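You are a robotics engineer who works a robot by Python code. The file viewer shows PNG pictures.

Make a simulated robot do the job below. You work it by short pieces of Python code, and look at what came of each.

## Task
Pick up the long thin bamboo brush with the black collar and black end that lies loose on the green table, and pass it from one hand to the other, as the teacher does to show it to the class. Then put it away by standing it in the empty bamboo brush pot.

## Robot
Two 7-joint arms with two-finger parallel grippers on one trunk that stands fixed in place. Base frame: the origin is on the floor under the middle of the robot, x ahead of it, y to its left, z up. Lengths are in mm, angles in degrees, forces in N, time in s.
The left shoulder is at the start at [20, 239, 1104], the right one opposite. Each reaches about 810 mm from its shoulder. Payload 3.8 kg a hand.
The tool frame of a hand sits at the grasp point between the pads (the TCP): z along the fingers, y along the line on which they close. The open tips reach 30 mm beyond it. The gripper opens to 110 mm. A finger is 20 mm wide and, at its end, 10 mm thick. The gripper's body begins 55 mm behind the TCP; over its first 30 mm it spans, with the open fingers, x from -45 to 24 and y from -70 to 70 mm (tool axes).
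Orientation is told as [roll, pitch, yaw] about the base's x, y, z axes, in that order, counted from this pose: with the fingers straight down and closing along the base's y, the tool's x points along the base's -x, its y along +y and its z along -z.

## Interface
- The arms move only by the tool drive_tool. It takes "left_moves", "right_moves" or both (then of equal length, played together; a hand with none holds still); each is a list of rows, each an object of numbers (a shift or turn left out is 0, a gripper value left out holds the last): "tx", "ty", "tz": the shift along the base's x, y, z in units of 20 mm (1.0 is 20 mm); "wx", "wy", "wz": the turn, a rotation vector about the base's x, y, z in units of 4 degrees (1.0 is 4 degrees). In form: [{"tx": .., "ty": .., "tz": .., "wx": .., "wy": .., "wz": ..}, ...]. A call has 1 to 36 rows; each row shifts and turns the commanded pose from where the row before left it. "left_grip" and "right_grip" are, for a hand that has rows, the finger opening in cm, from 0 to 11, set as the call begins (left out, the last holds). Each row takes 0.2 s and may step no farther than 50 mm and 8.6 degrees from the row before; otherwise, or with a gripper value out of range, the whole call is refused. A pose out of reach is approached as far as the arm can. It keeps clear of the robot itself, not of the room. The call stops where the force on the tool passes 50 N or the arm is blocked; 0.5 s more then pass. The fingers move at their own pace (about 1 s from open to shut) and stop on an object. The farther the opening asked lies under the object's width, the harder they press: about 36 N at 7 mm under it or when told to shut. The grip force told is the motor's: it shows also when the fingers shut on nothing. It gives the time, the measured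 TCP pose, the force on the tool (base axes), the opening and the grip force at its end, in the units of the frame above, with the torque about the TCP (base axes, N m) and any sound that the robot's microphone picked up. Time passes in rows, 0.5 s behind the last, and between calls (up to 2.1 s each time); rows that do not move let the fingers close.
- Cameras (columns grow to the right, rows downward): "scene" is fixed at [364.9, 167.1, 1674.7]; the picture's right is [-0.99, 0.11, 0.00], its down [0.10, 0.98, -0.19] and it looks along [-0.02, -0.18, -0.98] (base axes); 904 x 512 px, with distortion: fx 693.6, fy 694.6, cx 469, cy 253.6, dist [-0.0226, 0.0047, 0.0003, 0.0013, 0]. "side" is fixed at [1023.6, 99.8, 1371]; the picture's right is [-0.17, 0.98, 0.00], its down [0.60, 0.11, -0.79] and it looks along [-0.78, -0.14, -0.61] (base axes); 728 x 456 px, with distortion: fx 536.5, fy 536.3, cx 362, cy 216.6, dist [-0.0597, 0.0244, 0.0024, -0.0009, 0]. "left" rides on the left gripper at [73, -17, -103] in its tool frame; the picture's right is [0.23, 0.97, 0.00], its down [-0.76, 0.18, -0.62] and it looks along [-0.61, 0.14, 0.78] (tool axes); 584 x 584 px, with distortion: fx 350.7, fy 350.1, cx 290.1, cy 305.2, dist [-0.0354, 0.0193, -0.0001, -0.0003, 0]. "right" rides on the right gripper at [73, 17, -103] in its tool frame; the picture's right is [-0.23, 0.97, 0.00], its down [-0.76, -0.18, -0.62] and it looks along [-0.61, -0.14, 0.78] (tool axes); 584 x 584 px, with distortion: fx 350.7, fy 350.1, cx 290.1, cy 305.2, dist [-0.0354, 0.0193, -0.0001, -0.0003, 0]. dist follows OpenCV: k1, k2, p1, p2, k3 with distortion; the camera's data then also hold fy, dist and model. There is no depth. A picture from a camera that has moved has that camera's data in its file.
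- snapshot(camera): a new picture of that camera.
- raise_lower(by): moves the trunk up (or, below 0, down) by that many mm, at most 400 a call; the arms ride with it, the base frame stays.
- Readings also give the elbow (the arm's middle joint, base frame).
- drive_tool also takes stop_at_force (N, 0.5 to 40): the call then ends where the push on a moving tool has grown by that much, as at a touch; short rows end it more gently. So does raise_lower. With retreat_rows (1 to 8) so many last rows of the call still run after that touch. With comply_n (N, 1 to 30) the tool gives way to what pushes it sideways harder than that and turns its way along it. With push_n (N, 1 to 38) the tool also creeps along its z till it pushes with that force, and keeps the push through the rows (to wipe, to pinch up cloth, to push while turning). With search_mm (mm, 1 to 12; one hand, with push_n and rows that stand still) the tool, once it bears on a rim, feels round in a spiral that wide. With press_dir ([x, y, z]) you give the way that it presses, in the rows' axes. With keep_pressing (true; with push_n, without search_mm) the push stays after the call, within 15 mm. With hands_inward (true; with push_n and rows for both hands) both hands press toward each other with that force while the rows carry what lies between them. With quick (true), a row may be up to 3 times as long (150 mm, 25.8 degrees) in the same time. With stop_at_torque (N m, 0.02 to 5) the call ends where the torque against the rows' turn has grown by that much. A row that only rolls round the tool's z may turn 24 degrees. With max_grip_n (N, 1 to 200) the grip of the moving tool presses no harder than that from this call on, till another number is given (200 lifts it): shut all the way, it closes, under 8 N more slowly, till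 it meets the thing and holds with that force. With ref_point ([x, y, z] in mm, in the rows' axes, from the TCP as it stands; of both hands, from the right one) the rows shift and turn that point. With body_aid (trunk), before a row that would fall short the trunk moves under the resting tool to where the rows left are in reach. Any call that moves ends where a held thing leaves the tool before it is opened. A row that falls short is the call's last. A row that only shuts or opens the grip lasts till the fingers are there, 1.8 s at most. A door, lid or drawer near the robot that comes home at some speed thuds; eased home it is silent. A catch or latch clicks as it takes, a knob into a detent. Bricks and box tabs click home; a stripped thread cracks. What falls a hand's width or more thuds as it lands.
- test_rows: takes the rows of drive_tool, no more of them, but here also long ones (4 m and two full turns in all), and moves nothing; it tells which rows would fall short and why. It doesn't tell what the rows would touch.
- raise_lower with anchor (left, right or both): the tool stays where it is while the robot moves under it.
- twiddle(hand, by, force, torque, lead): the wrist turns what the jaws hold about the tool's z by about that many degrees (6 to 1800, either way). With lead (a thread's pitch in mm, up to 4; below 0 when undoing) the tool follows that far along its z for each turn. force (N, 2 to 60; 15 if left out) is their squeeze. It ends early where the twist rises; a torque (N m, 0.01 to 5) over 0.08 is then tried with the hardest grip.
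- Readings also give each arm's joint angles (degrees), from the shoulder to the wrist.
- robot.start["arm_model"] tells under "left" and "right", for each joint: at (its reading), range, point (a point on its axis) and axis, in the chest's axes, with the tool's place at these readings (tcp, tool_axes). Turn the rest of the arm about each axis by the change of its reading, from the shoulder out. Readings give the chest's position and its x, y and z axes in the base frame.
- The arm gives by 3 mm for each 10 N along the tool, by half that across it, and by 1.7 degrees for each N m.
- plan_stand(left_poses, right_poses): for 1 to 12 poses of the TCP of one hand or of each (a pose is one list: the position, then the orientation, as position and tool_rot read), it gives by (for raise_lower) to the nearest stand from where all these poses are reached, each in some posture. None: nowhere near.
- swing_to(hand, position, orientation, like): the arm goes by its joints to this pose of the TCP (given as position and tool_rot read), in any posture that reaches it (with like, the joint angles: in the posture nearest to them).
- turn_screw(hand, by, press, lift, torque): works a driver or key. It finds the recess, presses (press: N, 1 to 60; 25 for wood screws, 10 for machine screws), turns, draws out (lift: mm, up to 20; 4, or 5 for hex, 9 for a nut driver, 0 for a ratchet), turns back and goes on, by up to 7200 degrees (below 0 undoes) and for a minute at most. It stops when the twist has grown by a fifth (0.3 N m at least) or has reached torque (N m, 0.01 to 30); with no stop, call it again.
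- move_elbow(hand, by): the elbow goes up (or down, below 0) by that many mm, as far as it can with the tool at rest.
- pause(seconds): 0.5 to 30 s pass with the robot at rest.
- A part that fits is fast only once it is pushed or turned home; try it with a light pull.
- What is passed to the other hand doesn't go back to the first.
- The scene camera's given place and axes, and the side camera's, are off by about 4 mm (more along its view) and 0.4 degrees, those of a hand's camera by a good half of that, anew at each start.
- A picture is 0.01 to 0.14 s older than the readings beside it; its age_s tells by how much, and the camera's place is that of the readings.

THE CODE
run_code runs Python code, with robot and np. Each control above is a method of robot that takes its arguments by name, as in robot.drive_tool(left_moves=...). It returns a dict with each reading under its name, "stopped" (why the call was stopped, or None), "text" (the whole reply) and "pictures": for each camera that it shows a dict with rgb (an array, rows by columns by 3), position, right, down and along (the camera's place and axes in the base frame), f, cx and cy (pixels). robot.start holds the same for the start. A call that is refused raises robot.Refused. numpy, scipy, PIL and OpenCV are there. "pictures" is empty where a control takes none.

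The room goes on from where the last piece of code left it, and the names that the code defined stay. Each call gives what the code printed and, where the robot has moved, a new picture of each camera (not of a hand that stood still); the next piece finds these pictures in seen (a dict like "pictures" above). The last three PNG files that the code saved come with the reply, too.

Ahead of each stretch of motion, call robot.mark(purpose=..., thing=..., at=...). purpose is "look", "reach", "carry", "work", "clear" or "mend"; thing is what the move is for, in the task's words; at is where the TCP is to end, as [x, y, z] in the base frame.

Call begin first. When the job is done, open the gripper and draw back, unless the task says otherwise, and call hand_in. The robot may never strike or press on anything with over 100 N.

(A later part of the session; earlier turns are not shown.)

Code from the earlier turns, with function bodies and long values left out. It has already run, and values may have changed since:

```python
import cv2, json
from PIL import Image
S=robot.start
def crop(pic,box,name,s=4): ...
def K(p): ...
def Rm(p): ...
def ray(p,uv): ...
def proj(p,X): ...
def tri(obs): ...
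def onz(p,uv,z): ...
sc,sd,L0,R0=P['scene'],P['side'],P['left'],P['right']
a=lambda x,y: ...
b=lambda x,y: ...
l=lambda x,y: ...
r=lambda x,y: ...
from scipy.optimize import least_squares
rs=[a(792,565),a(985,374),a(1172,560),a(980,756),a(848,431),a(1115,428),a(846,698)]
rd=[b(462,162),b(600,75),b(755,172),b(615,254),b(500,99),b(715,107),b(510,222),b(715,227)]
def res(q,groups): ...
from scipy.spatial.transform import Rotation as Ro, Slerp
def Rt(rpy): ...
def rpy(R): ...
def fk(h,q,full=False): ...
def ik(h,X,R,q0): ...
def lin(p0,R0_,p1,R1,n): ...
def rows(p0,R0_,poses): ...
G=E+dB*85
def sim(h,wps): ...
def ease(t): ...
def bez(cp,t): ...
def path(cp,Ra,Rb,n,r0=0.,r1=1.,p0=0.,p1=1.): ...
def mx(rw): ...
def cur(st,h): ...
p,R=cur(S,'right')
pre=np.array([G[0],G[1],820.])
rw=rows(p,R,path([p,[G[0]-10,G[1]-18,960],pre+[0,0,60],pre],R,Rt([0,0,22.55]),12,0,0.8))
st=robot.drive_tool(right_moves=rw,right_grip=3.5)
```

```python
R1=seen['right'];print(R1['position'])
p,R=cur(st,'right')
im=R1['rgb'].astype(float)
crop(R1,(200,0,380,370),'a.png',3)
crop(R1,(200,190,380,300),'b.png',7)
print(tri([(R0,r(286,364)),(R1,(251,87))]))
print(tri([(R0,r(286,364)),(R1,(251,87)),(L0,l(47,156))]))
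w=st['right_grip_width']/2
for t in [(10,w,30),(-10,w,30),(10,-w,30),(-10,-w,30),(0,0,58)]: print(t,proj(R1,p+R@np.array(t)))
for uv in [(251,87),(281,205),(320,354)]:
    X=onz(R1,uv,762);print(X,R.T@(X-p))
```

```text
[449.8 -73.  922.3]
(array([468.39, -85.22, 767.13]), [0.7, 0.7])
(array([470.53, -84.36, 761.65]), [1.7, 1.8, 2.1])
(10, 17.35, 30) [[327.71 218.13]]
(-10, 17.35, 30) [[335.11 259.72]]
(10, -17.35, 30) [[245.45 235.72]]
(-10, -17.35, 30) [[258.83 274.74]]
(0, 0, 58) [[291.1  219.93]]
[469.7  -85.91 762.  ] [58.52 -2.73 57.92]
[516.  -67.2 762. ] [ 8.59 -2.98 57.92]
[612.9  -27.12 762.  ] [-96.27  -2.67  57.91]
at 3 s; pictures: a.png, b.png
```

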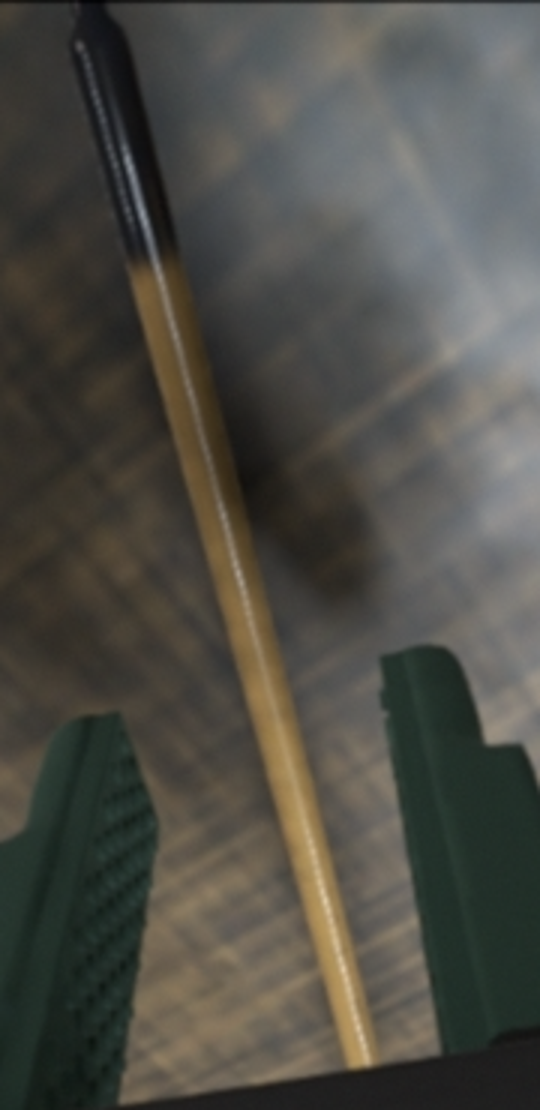

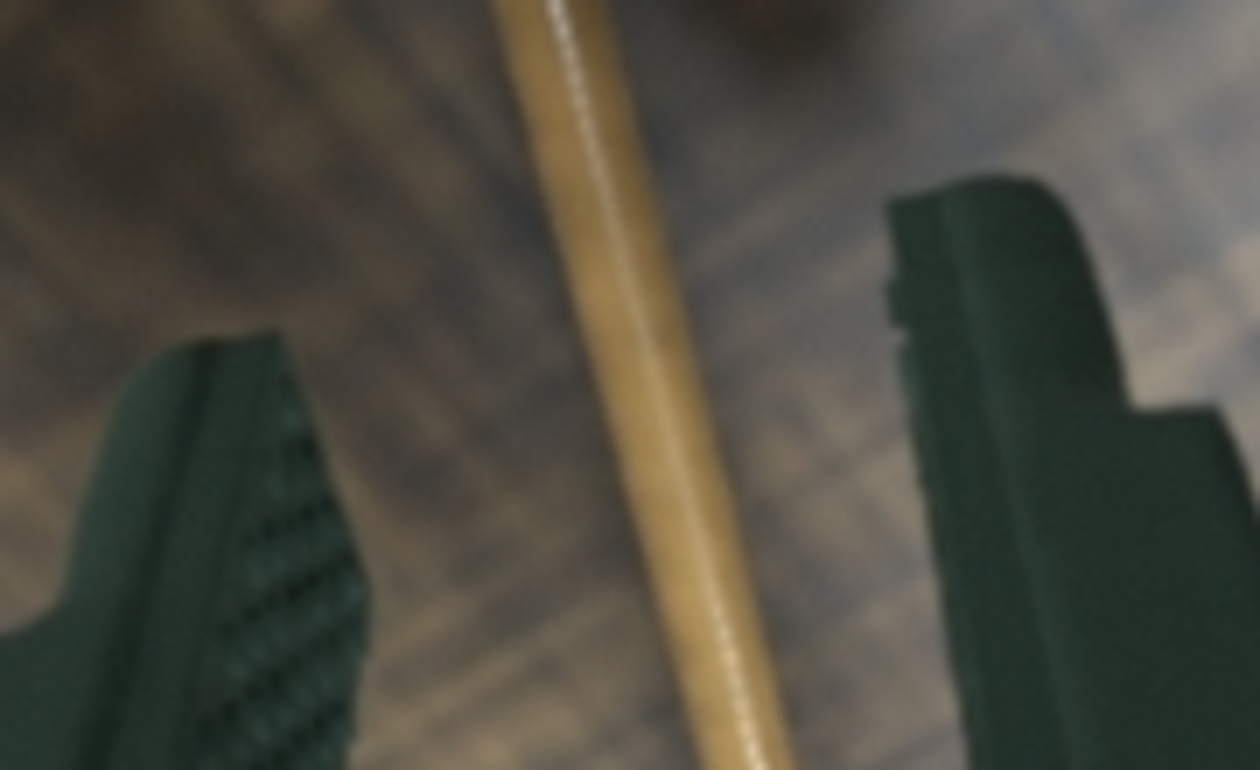

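```python
sh=R[:,1]*(-1.5)
rw=[dict(tx=float(sh[0]/20/4),ty=float(sh[1]/20/4),tz=-5/20) for _ in range(4)]+[dict(tz=-3.5/20),dict(tz=-2/20)]+[dict(tz=-1.3/20) for _ in range(9)]
st=robot.drive_tool(right_moves=rw,stop_at_force=3.5);print(st['stopped']);print(st['text'])
```

```text
stopped in row 12 (right hand): the force on the tool changed by as much as was asked; the commanded pose now lies on the row's line, as far along as the tool got
time_s: 5.8
left_position: [479.7, 184.4, 1065.3]
left_tool_rot: [-0.1, 0.0, 0.0]
left_ft_force: [-0.2, -0.5, 0.3]
left_ft_torque: [0.02, -0.01, 0.01]
left_grip_width: 110.3
left_finger_force: 0.1
left_joint angles: [92.9, 32.8, -66.5, 87.9, -88.3, 115.1, -124.0]
left_elbow: [305.1, 391.8, 1129.0]
right_position: [523.6, -61.1, 790.2]
right_tool_rot: [-0.2, 0.0, 22.3]
right_ft_force: [-0.5, -0.2, 1.2]
right_ft_torque: [0.06, -0.01, 0.01]
right_grip_width: 34.7
right_finger_force: 0.0
right_joint angles: [77.6, 13.5, -92.1, 67.7, -99.5, 81.0, -147.2]
right_elbow: [333.0, -286.9, 1030.0]
right joints allow a turn about the tool's z of: [340.0, -20.0]
trunk travel left (down, up): [-199.0, 371.0]
chest position: [-0.7, 0.5, 1101.6]
chest axes: [[1.0, 0.0, 0.0001], [0.0, 1.0, 0.0], [-0.0001, 0.0, 1.0]]
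stopped in row 12 (right hand): the force on the tool changed by as much as was asked; the commanded pose now lies on the row's line, as far along as the tool got
at 6 s; pictures: scene, right, side
```

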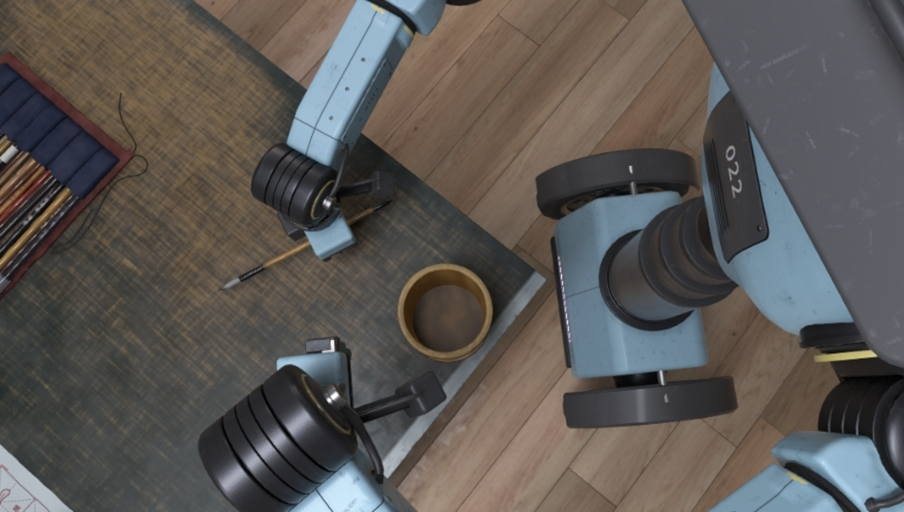

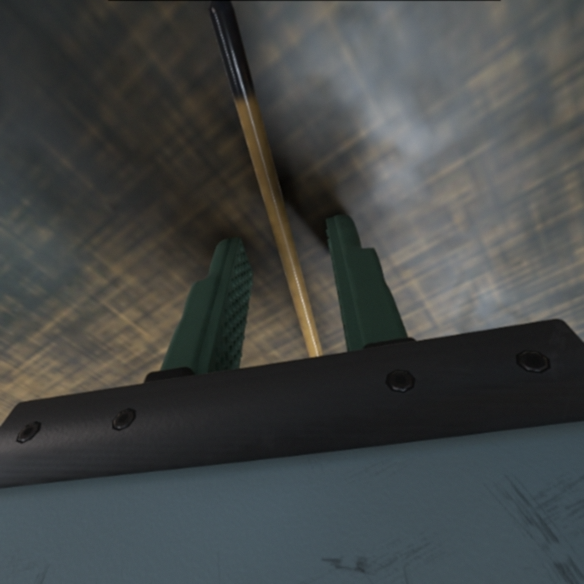

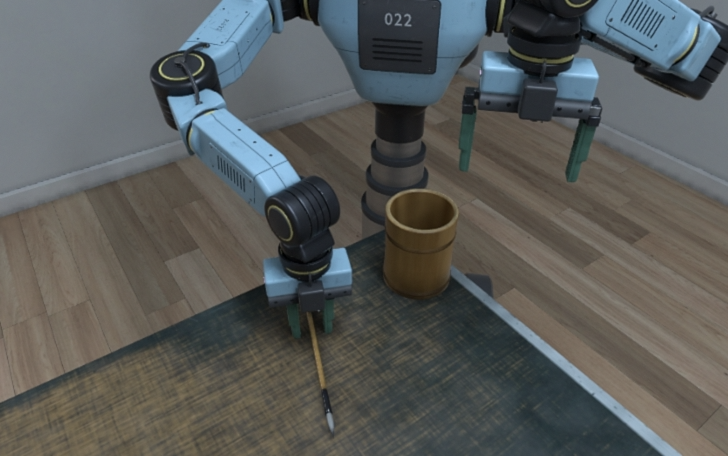

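```python
st=robot.drive_tool(right_moves=[dict(tz=0.4/20)]+[dict(tz=0.) for _ in range(4)],right_grip=0,max_grip_n=18);print(st['stopped']);print(st['text'])
```

```text
None
time_s: 8.1
left_position: [479.8, 184.5, 1065.2]
left_tool_rot: [-0.1, 0.0, 0.0]
left_ft_force: [0.5, -0.6, -0.8]
left_mean force: [0.11, -0.08, 0.01]
left_ft_torque: [0.02, -0.01, 0.0]
left_grip_width: 110.3
left_finger_force: 0.1
left_joint angles: [92.9, 32.8, -66.5, 87.9, -88.3, 115.1, -124.0]
left_elbow: [305.1, 391.8, 1129.0]
right_position: [524.8, -62.1, 790.0]
right_tool_rot: [-0.2, 0.0, 22.3]
right_ft_force: [0.7, -0.2, -0.2]
right_mean force: [-0.04, 0.22, 0.04]
right_ft_torque: [0.02, 0.04, 0.02]
right_grip_width: 5.8
right_finger_force: 18.5
right_joint angles: [77.6, 13.4, -92.1, 67.4, -99.4, 81.0, -147.4]
right_elbow: [333.0, -286.9, 1030.0]
right joints allow a turn about the tool's z of: [340.0, -20.0]
trunk travel left (down, up): [-199.0, 371.0]
chest position: [-0.6, 0.5, 1101.6]
chest axes: [[1.0, 0.0, 0.0], [0.0, 1.0, 0.0], [0.0, 0.0, 1.0]]
at 8 s; pictures: scene, right, side
```

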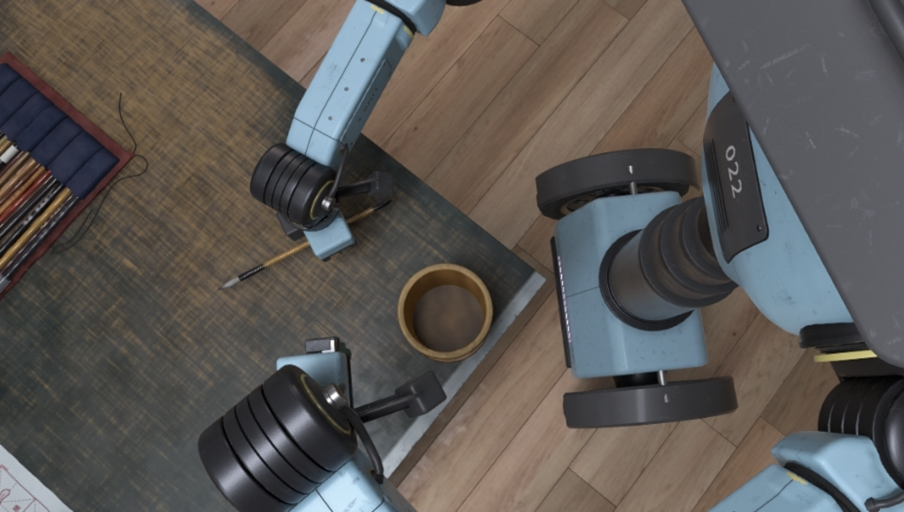

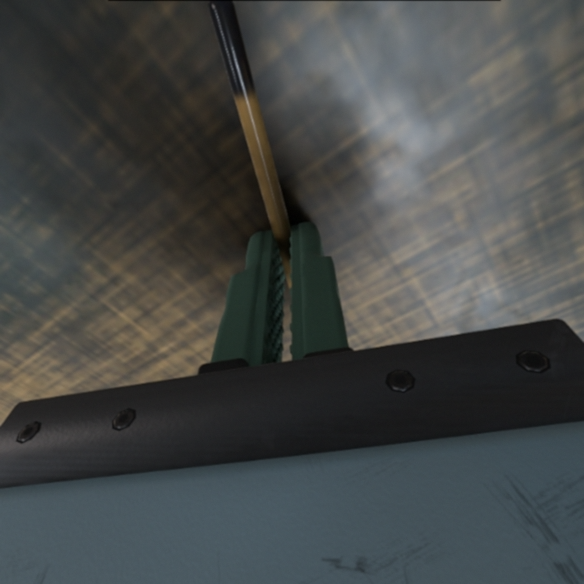

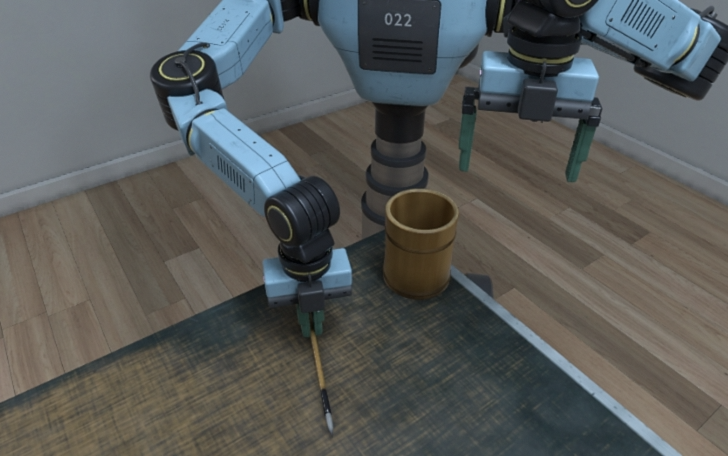

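```python
Rg=seen['right']
from scipy.spatial import cKDTree
def box(x,y,z,s=8):
    g=[np.linspace(a_,b_,max(2,int((b_-a_)/s)+1)) for a_,b_ in (x,y,z)];return np.stack(np.meshgrid(*g),-1).reshape(-1,3)
def hand(h,w):
    cy=17 if h=='right' else -17
    return np.vstack([box((-10,10),(w/2,w/2+16),(-55,30),5),box((-10,10),(-w/2-16,-w/2),(-55,30),5),box((-45,26),(-70,70),(-115,-55)),box((-55,55),(-55,55),(-240,-115),12),box((30,100),(cy-22,cy+22),(-135,-85))])
def dist(A,pa,B,pb): return cKDTree(A@pa[1].T+pa[0]).query(B@pb[1].T+pb[0])[0].min()
brushR=np.array([[x,0,26] for x in np.arange(-175,96,5.)])
pot=np.array([[384+55*np.cos(t),79+55*np.sin(t),z] for t in np.linspace(0,6.28,40) for z in np.linspace(760,895,15)])
I=(np.zeros(3),np.eye(3))
H=np.array([495,-35,1000.]);RH=Rt([0,-65,47])
def leftpose(pt,d,t=18,az=-78):
    u=np.array([np.cos(np.radians(az)),np.sin(np.radians(az)),0]);u-=d*(u@d);u/=np.linalg.norm(u)
    t=np.radians(t);z=-np.sin(t)*d+np.cos(t)*u;x=np.cos(t)*d+np.sin(t)*u
    RL=np.array([x,np.cross(z,x),z]).T;return pt-8*z,RL
gp=H+RH@np.array([-92,0,26]);d=-RH[:,0]
LG,RL=leftpose(gp,d);print(gp,LG,rpy(RL),RL[:,2])
LP=LG-60*RL[:,2]
pr,Rr=cur(st,'right');pl,Rl=cur(st,'left')
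n=26
PR=path([pr,pr+[0,0,90],H+[5,-15,-50],H],Rr,RH,n,0.15,0.9,0,0.9)
PL=path([pl,pl+[20,0,15],LP-50*RL[:,2],LP],Rl,RL,n,0,1,0.1,1)
rr,rl_=rows(pr,Rr,PR),rows(pl,Rl,PL);print(mx(rr),mx(rl_))
for i in range(0,n,2):
    i+=1
    print(i,round(dist(hand('right',6),PR[i],hand('left',60),PL[i])),round(dist(brushR,PR[i],hand('left',40),PL[i])),round(dist(hand('right',6),PR[i],pot,I)),round(dist(brushR,PR[i],pot,I)),(brushR@PR[i][1].T+PR[i][0])[:,2].min().round())
print('at grasp',dist(hand('right',30),(H,RH),hand('left',40),(LG,RL)))
print(robot.test_rows(left_moves=rl_+rows(LP,RL,lin(LP,RL,LG,RL,3)),right_moves=rr+[dict(tx=0.)]*3)['text'])
```

```text
[ 537.59   10.67 1072.39] [ 536.12   18.52 1072.91] [  79.72   68.74 -179.01] [ 0.18 -0.98 -0.06]
(np.float64(14.255310271136123), np.float64(5.308824857152914)) (np.float64(9.047191890762857), np.float64(7.957541744652857))
1 139 338 70 129 770.0
3 135 326 69 129 785.0
5 135 307 67 128 803.0
7 134 279 66 127 821.0
9 126 238 72 125 837.0
11 127 189 84 122 851.0
13 127 138 97 117 864.0
15 119 95 105 113 876.0
17 103 61 109 109 887.0
19 92 50 114 107 896.0
21 85 45 119 106 902.0
23 82 40 119 106 903.0
25 80 39 119 106 903.0
at grasp 51.2537887026764
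every row is in reach
at 8 s; pictures: scene, side
```

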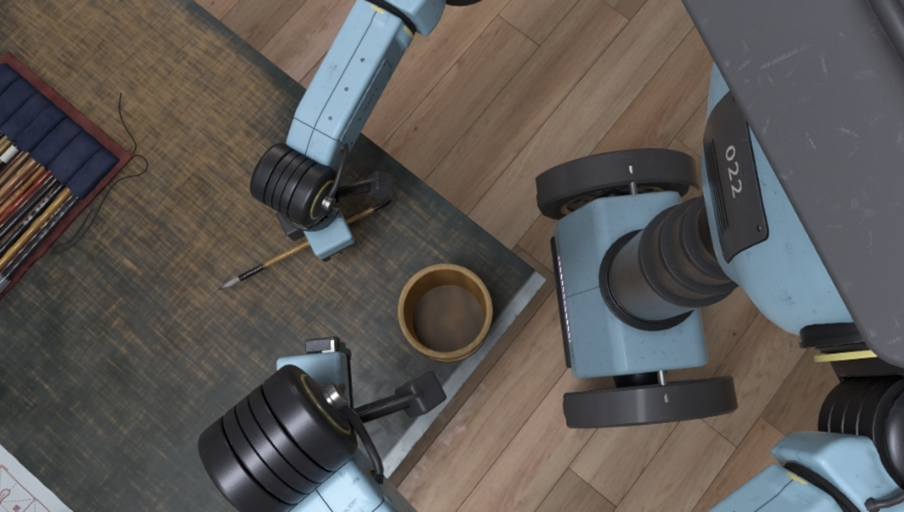

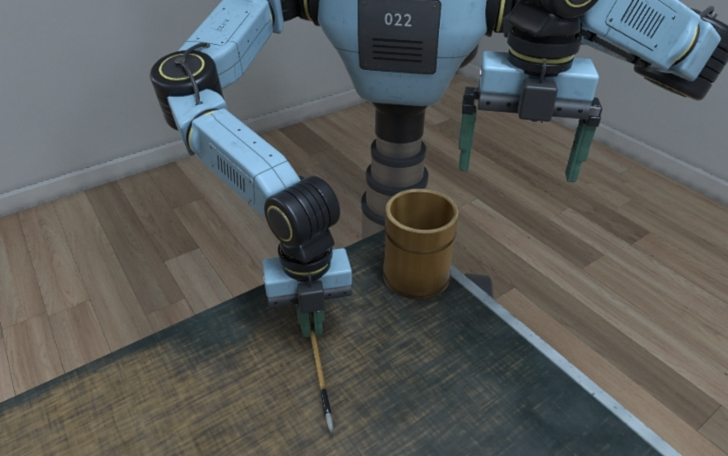

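```python
robot.mark(purpose='carry',thing='bamboo brush, up to the other hand',at=[float(v) for v in H])
st=robot.drive_tool(left_moves=rl_,right_moves=rr,left_grip=4.0);print(st['stopped']);print(st['text'])
```

```text
None
time_s: 13.7
left_position: [526.0, 75.4, 1078.2]
left_tool_rot: [79.8, 68.5, -179.1]
left_ft_force: [-0.4, -0.1, -0.1]
left_ft_torque: [-0.01, -0.02, 0.01]
left_grip_width: 40.4
left_finger_force: 0.0
left_joint angles: [76.6, 45.7, -72.7, 92.3, -26.2, 36.8, -50.5]
left_elbow: [262.1, 451.1, 1055.9]
right_position: [495.2, -36.1, 1001.3]
right_tool_rot: [0.2, -65.1, 47.1]
right_ft_force: [-0.6, -0.4, -0.6]
right_ft_torque: [-0.01, 0.0, -0.02]
right_grip_width: 5.8
right_finger_force: 18.7
right_joint angles: [75.5, 43.2, -76.8, 118.9, -135.4, 41.8, -138.1]
right_elbow: [269.3, -438.7, 1043.8]
left joints allow a turn about the tool's z of: [140.0, -280.0]
right joints allow a turn about the tool's z of: [310.0, -80.0]
trunk travel left (down, up): [-199.0, 371.0]
chest position: [-0.6, 0.6, 1101.5]
chest axes: [[1.0, 0.0, 0.0], [0.0, 1.0, -0.0001], [0.0, 0.0001, 1.0]]
at 14 s; pictures: scene, right, left, side
```

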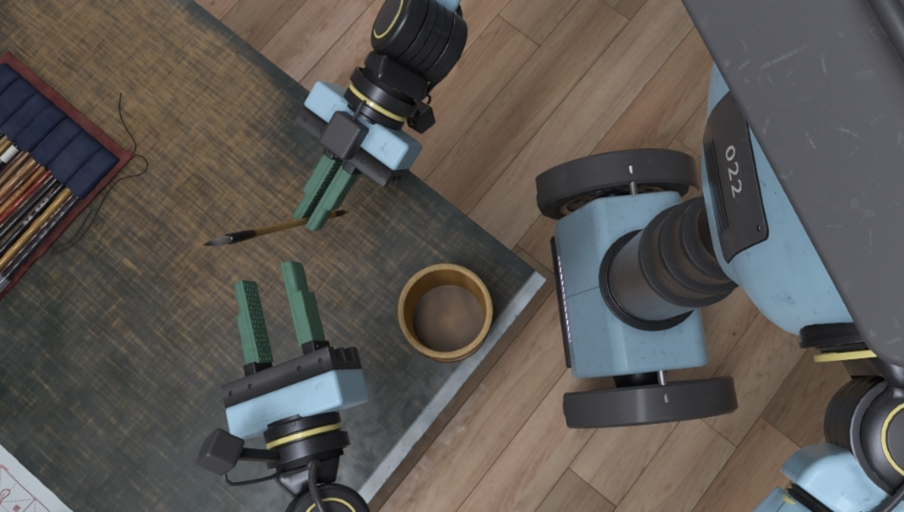

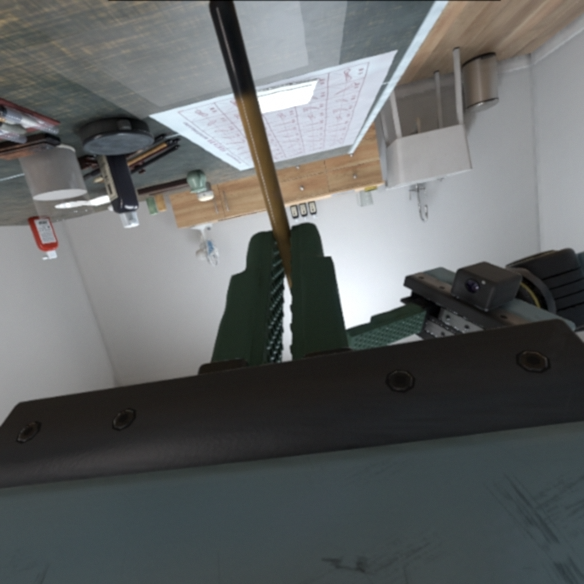

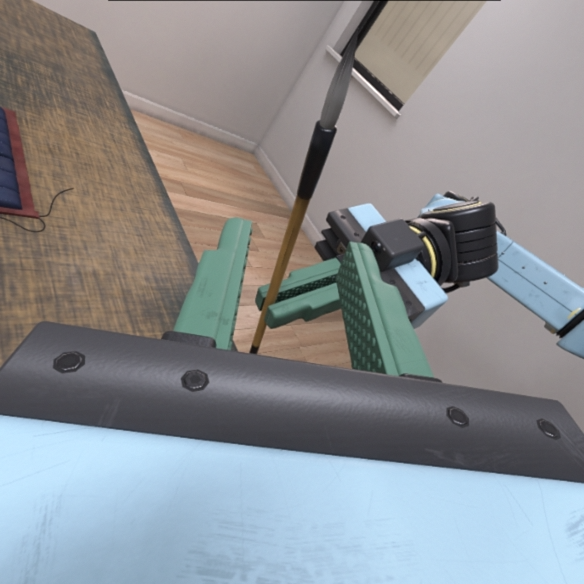

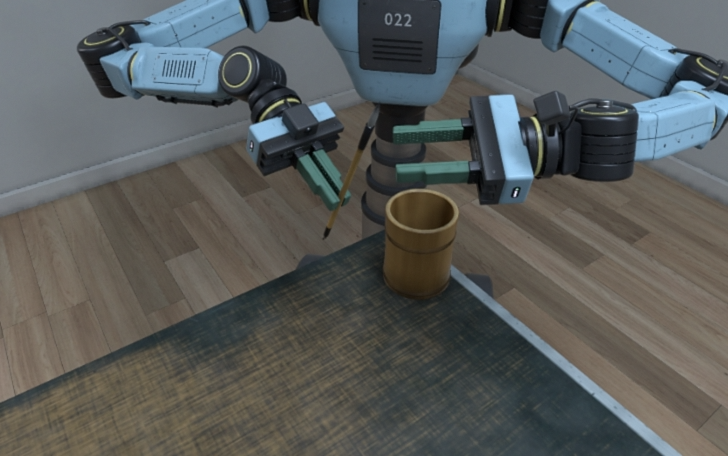

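```python
V=dict(seen);pr,Rr=cur(st,'right');pl,Rl=cur(st,'left')
def over(pic,box_,name,s,pts):
    im=Image.fromarray(pic['rgb']).crop(box_);im=np.array(im.resize((im.width*s,im.height*s),Image.BICUBIC))
    for u in proj(pic,pts):
        cv2.circle(im,(int((u[0]-box_[0]+.5)*s),int((u[1]-box_[1]+.5)*s)),3,(255,0,0),-1)
    Image.fromarray(im).save(name)
bp=np.array([pr+Rr@np.array([x,0,26]) for x in (85,59.5,-107,-142,-174)])
w=st['left_grip_width']/2
fp=np.array([pl+Rl@np.array(t) for t in [(10,w,30),(-10,w,30),(10,-w,30),(-10,-w,30)]])
print((bp-pl)@Rl);print(proj(V['left'],fp));print(V['left']['position'],pl+Rl@np.array([73,-17,-103]))
over(V['left'],(200,20,400,370),'a.png',3,np.vstack([bp,fp]))
over(V['scene'],(190,170,370,310),'b.png',6,np.vstack([bp,fp]))
over(V['side'],(300,90,440,250),'c.png',6,np.vstack([bp,fp]))
```

```text
[[-168.52   -0.69  121.8 ]
 [-144.27   -0.53  113.89]
 [  14.02    0.56   62.29]
 [  47.3     0.79   51.44]
 [  77.72    0.99   41.52]]
[[343.58 235.1 ]
 [329.83 273.19]
 [250.05 215.02]
 [242.96 256.04]]
[ 550.   183.  1146.4] [ 549.71  180.17 1146.67]
at 14 s; pictures: a.png, b.png, c.png
```

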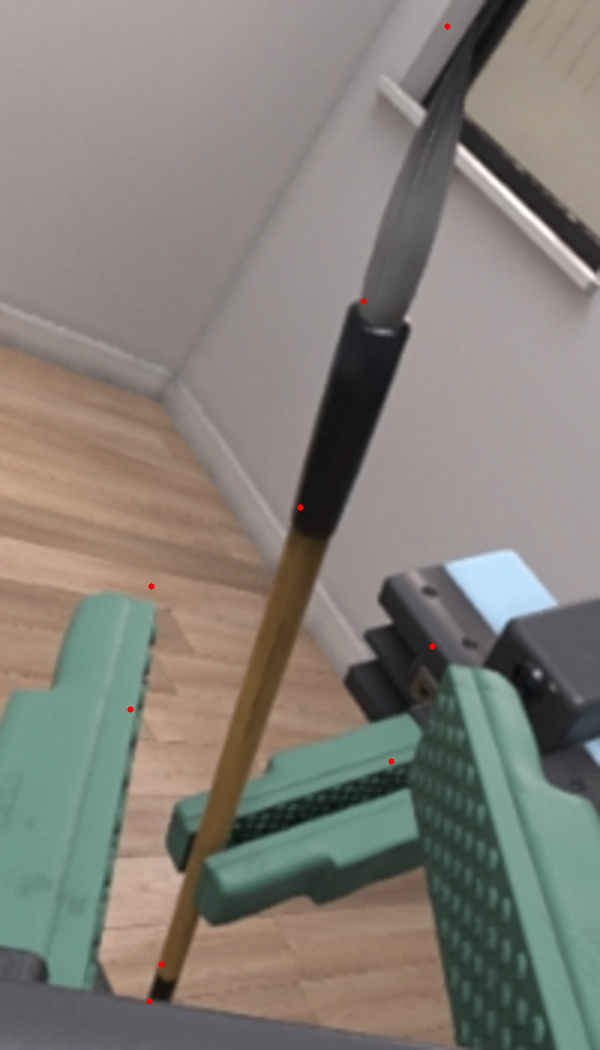

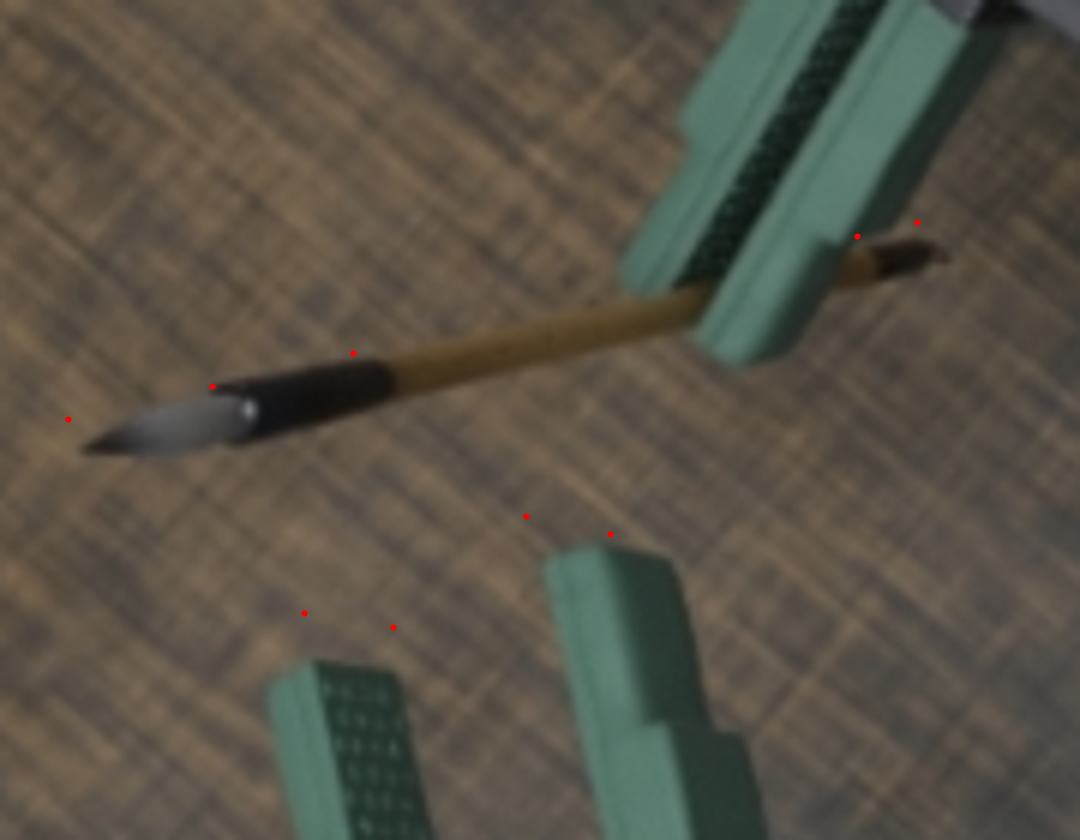

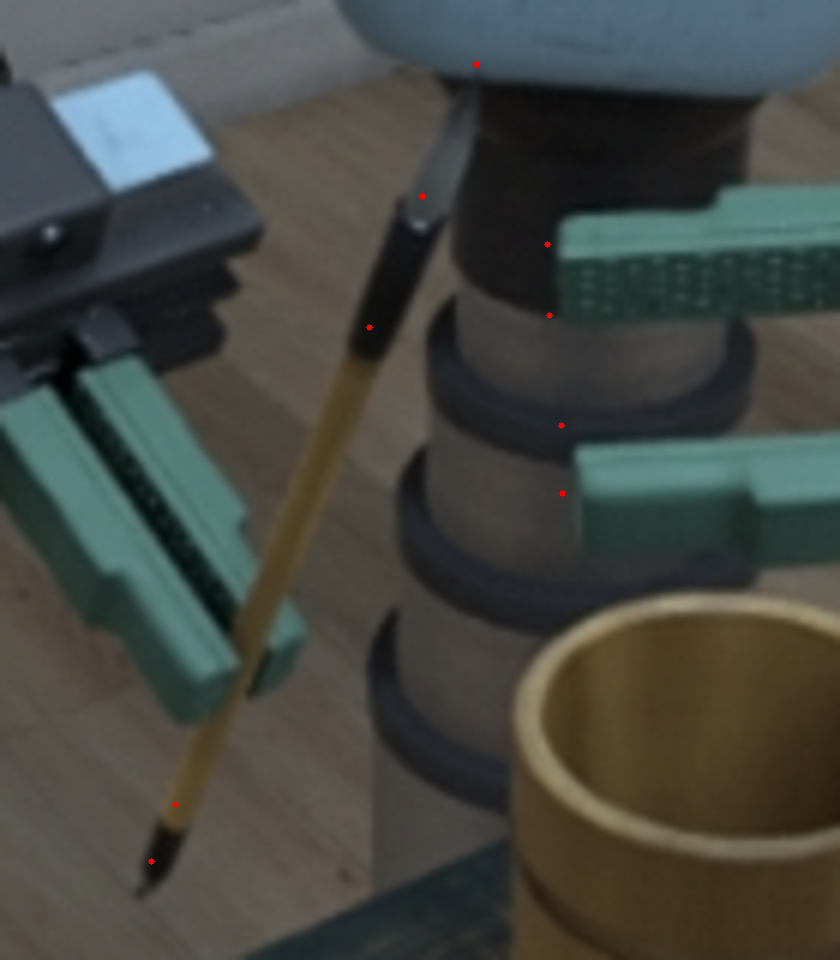

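```python
cal=dict(V=V,bp=bp,fp=fp)
gp=pr+Rr@np.array([-90,0,26]);LG=gp-8*Rl[:,2]+0.4*Rl[:,1]
print(Rl.T@(LG-pl),Rl.T@(LP-pl),Rl.T@(H-pr))
rw=rows(pl,Rl,path([pl,LG],Rl,Rl,6))
robot.mark(purpose='reach',thing='bamboo brush in the right hand',at=[float(v) for v in LG])
st=robot.drive_tool(left_moves=rw);print(st['stopped']);print(st['text'])
pr,Rr=cur(st,'right');pl,Rl=cur(st,'left')
bp=np.array([pr+Rr@np.array([x,0,26]) for x in (85,59.5,-90,-107,-142,-174)]);print((bp-pl)@Rl)
```

```text
[-2.14  0.85 59.56] [-1.62 -0.09 -2.  ] [-1.28 -0.5  -1.03]
None
time_s: 15.3
left_position: [534.7, 19.4, 1071.7]
left_tool_rot: [79.7, 68.7, -179.3]
left_ft_force: [0.7, 0.4, 0.1]
left_ft_torque: [-0.01, 0.01, 0.04]
left_grip_width: 40.4
left_finger_force: 0.1
left_joint angles: [77.6, 37.7, -75.0, 89.5, -29.2, 31.6, -48.8]
left_elbow: [288.5, 411.6, 1052.1]
right_position: [495.1, -36.2, 1001.2]
right_tool_rot: [0.2, -65.0, 47.0]
right_ft_force: [-0.3, -0.1, 0.3]
right_ft_torque: [0.0, 0.0, 0.0]
right_grip_width: 5.8
right_finger_force: 18.8
right_joint angles: [75.5, 43.2, -76.8, 118.9, -135.4, 41.8, -138.1]
right_elbow: [269.3, -438.7, 1043.8]
left joints allow a turn about the tool's z of: [150.0, -280.0]
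trunk travel left (down, up): [-199.0, 371.0]
chest position: [-0.6, 0.5, 1101.5]
chest axes: [[1.0, 0.0, 0.0], [0.0, 1.0, 0.0], [0.0, 0.0, 1.0]]
[[-165.45   -0.41   65.11]
 [-141.21   -0.37   57.18]
 [   0.88   -0.12   10.71]
 [  17.04   -0.1     5.43]
 [  50.3    -0.04   -5.45]
 [  80.72    0.01  -15.4 ]]
at 15 s; pictures: scene, left, side
```

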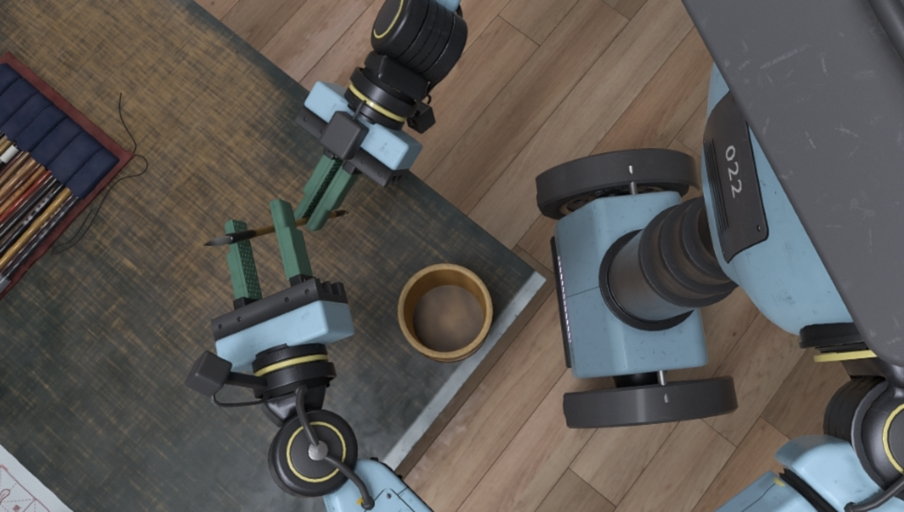

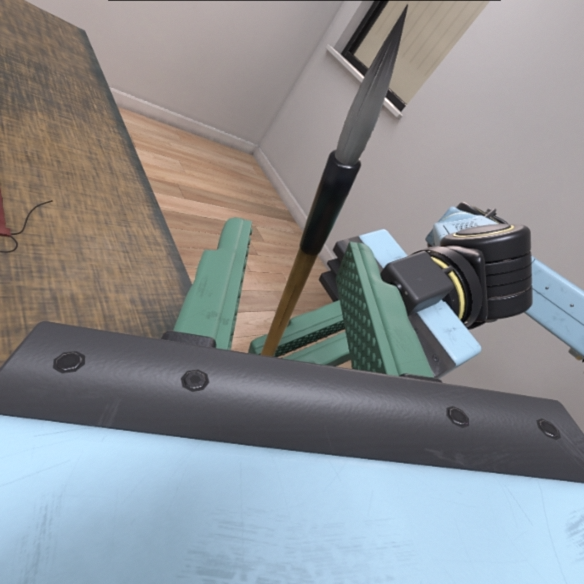

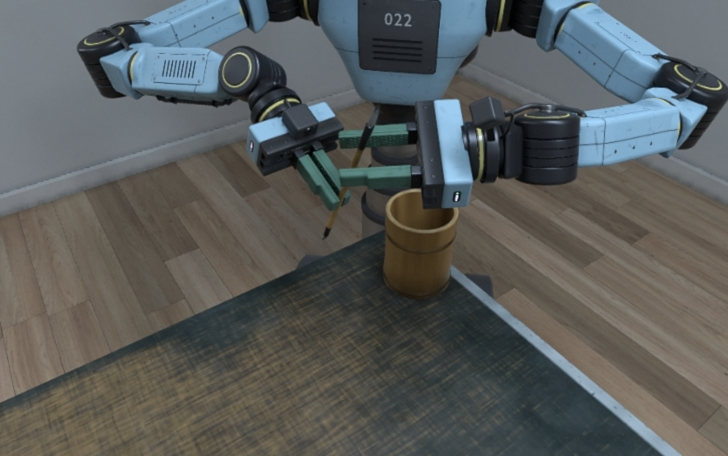

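```python
sn=robot.snapshot(camera='left');print(sn['text'])
L2=sn['pictures']['left']
pl,Rl=cur(st,'left')
fp=np.array([pl+Rl@np.array(t) for t in [(10,w,30),(-10,w,30),(10,-w,30),(-10,-w,30),(10,w,0),(10,-w,0),(10,w,-30),(10,-w,-30),(-10,w,0)]])
over(L2,(200,130,420,380),'a.png',5,np.vstack([bp,fp]))
```

```text
taken
at 15 s; pictures: a.png
```

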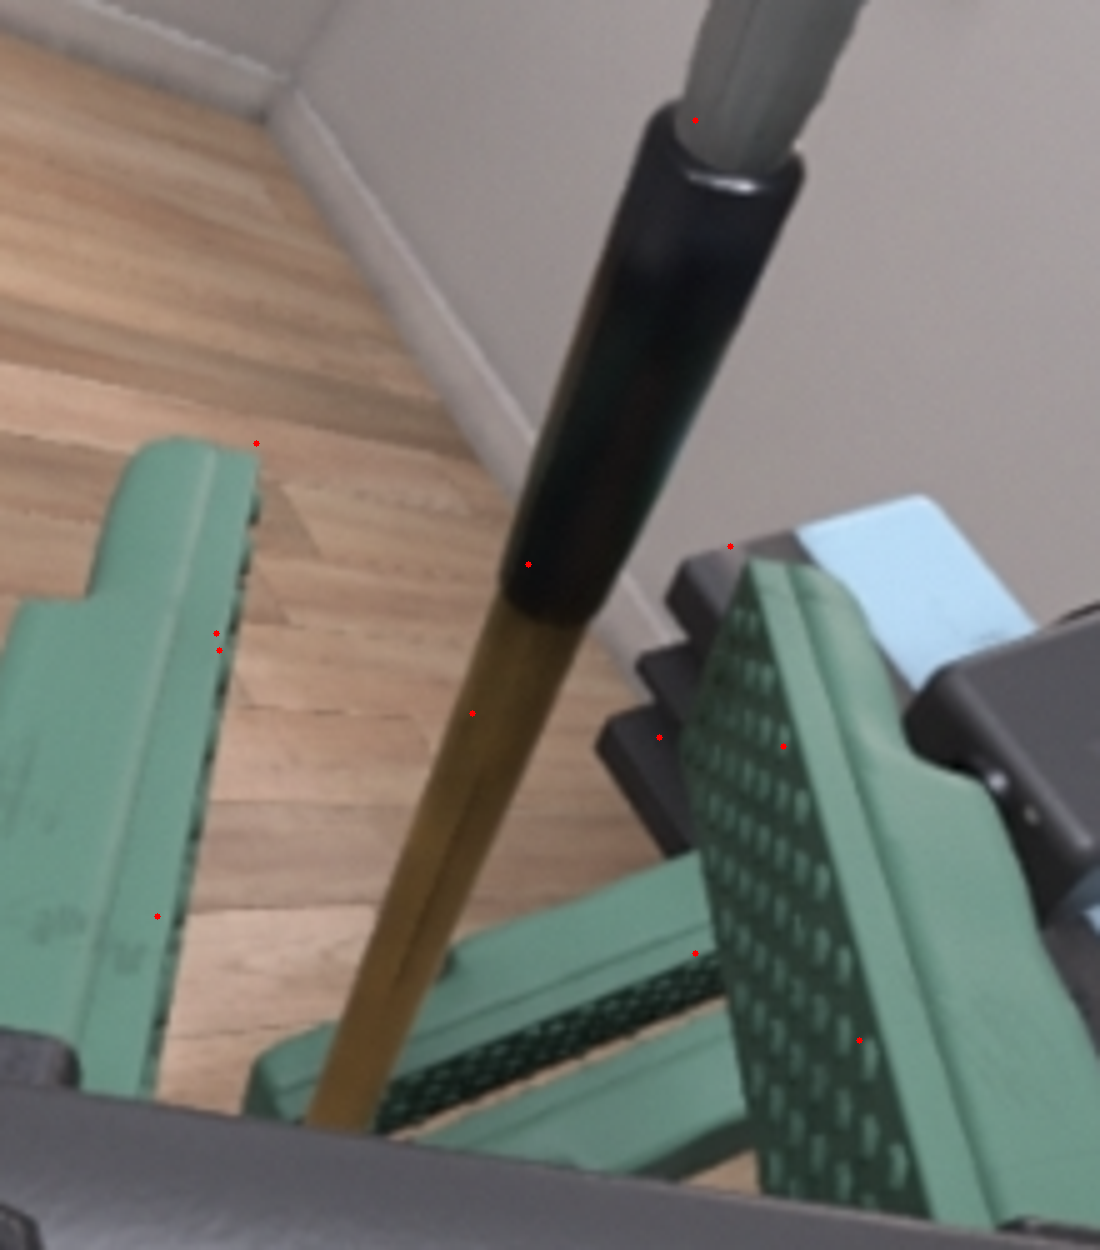

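```python
sh=Rl[:,1]*0.4/20
st=robot.drive_tool(left_moves=[dict(tx=float(sh[0]),ty=float(sh[1]),tz=float(sh[2]))]+[dict(tz=0.) for _ in range(3)],left_grip=0,max_grip_n=18);print(st['stopped']);print(st['text'])
pr,Rr=cur(st,'right');pl,Rl=cur(st,'left')
bp=np.array([pr+Rr@np.array([x,0,26]) for x in (85,59.5,-90,-107,-142,-174)]);bL=(bp-pl)@Rl;print(bL)
```

```text
None
time_s: 17.8
left_position: [534.1, 18.4, 1072.3]
left_tool_rot: [79.7, 68.7, -179.2]
left_ft_force: [-0.2, -1.0, -0.1]
left_mean force: [-0.2, 0.12, -0.27]
left_ft_torque: [0.0, -0.04, 0.0]
left_grip_width: 6.1
left_finger_force: 19.0
left_joint angles: [77.8, 37.7, -75.0, 89.6, -29.2, 31.5, -48.7]
left_elbow: [289.1, 413.5, 1050.6]
right_position: [495.2, -36.3, 1001.2]
right_tool_rot: [0.3, -65.0, 47.0]
right_ft_force: [0.1, 0.3, 1.0]
right_mean force: [0.3, 0.28, 0.09]
right_ft_torque: [0.0, 0.03, 0.0]
right_grip_width: 5.8
right_finger_force: 19.0
right_joint angles: [75.5, 43.2, -76.8, 118.9, -135.3, 41.8, -138.1]
right_elbow: [269.3, -438.7, 1043.8]
left joints allow a turn about the tool's z of: [150.0, -280.0]
trunk travel left (down, up): [-199.0, 371.0]
chest position: [-0.6, 0.5, 1101.5]
chest axes: [[1.0, 0.0, 0.0], [0.0, 1.0, 0.0], [0.0, 0.0, 1.0]]
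[[-165.8    -1.32   64.25]
 [-141.56   -1.29   56.34]
 [   0.56   -1.11    9.96]
 [  16.72   -1.09    4.68]
 [  49.99   -1.04   -6.18]
 [  80.42   -1.    -16.11]]
at 18 s; pictures: scene, left, side
```

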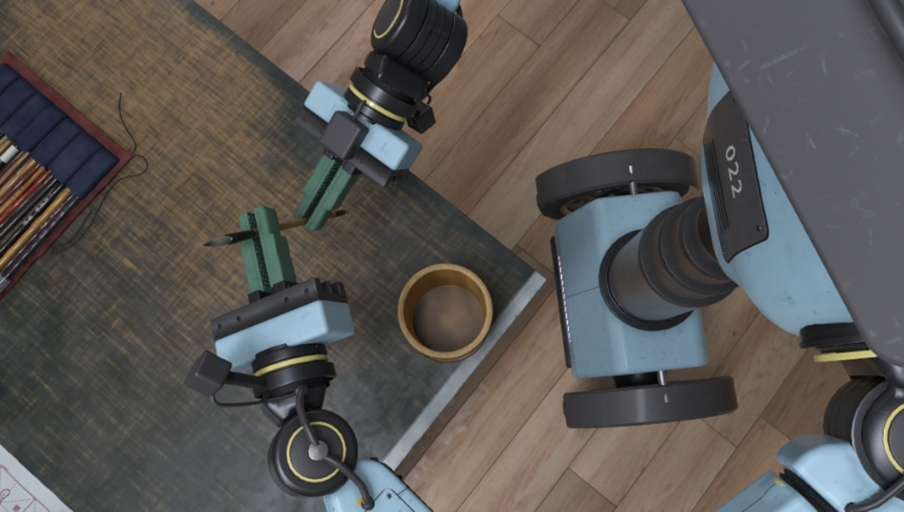

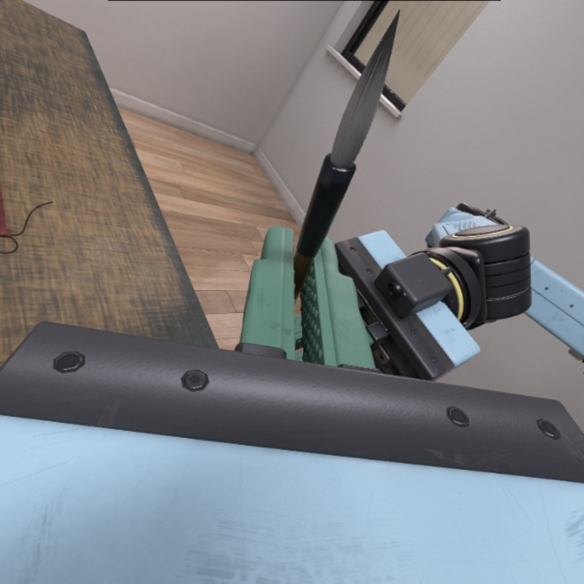

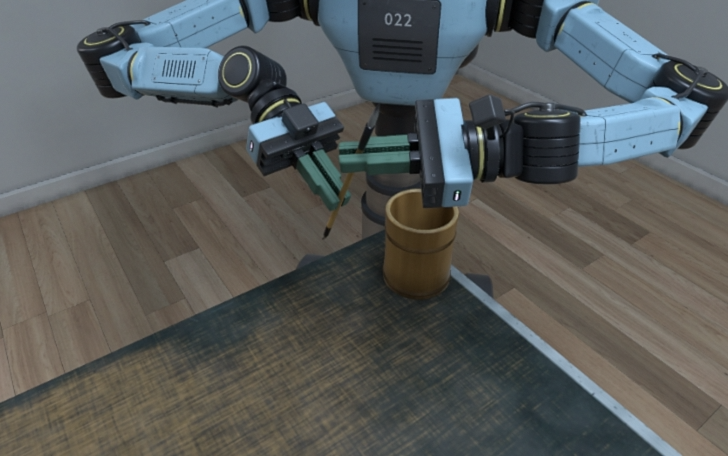

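```python
Lh=seen['left']
RE=np.array([440,-185,1030.])
PR=[(pr,Rr)]*2+path([pr,pr-70*Rr[:,2],RE],Rr,Rr,9)
rw=rows(pr,Rr,PR);t=robot.test_rows(right_moves=rw)['text'];print(mx(rw),t)
if 'every row' in t:
    robot.mark(purpose='clear',thing='bamboo brush, now in the left hand',at=[float(v) for v in RE])
    st=robot.drive_tool(right_moves=rw,right_grip=5.0);print(st['stopped']);print(st['text'])
# refit the pot with the fixed cameras' offsets seen on the fingers
so=np.array([3,5.3]);do=np.array([1.0,3.0])
q=least_squares(res,[390,80,880,55],args=([(sc,np.array(rs)-so),(sd,np.array(rd)-do)],));print(q.x,q.fun)
ri=[a(817,563),a(985,397),a(1146,560),a(982,729)]
qi=least_squares(lambda v:res([v[0],v[1],q.x[2],v[2]],[(sc,np.array(ri)-so)]),[385,76,46]);print(qi.x,qi.fun)
fl=[a(853,600),a(992,461),a(1137,592),a(893,503),a(1095,503)]
qf=least_squares(lambda v:res([qi.x[0],qi.x[1],v[0],qi.x[2]],[(sc,np.array(fl)-so)]),[770]);print(qf.x,qf.fun)
qf=least_squares(lambda v:res([qi.x[0],qi.x[1],v[0],v[1]],[(sc,np.array(fl)-so),(L0,[l(595,10),l(660,88),l(735,133)])]),[770,45]);print(qf.x,qf.fun)
```

```text
(np.float64(27.401951544850974), np.float64(7.80526074267876e-15)) every row is in reach
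None
time_s: 20.8
left_position: [534.0, 18.3, 1072.3]
left_tool_rot: [79.7, 68.7, -179.2]
left_ft_force: [-0.2, 0.2, -0.4]
left_ft_torque: [0.03, 0.04, 0.01]
left_grip_width: 6.1
left_finger_force: 19.1
left_joint angles: [77.8, 37.7, -75.0, 89.6, -29.2, 31.5, -48.7]
left_elbow: [289.1, 413.5, 1050.6]
right_position: [442.7, -186.6, 1030.3]
right_tool_rot: [0.3, -65.1, 46.9]
right_ft_force: [-0.5, -0.7, 0.0]
right_ft_torque: [-0.02, 0.03, -0.02]
right_grip_width: 50.6
right_finger_force: 0.1
right_joint angles: [78.8, 74.2, -76.0, 130.4, -105.5, 30.5, -163.0]
right_elbow: [133.5, -542.0, 1086.1]
right joints allow a turn about the tool's z of: [340.0, -10.0]
trunk travel left (down, up): [-199.0, 371.0]
chest position: [-0.6, 0.5, 1101.5]
chest axes: [[1.0, 0.0, 0.0], [0.0, 1.0, 0.0001], [0.0, -0.0001, 1.0]]
[385.58  75.92 899.49  53.75] [-0.44 -0.51 -0.42  0.42 -0.68 -0.62 -0.17  0.61  0.6  -0.49  1.77  0.39
  0.57  0.03 -1.05]
[385.71  75.97  46.42] [-0.26  0.26 -0.27  0.26]
[778.99] [-0.23  0.12 -0.6   0.5  -0.57]
[767.51  46.77] [ 0.44  1.51 -0.64  1.83  0.21 -1.14 -1.1  -1.11]
at 21 s; pictures: scene, right, side
```

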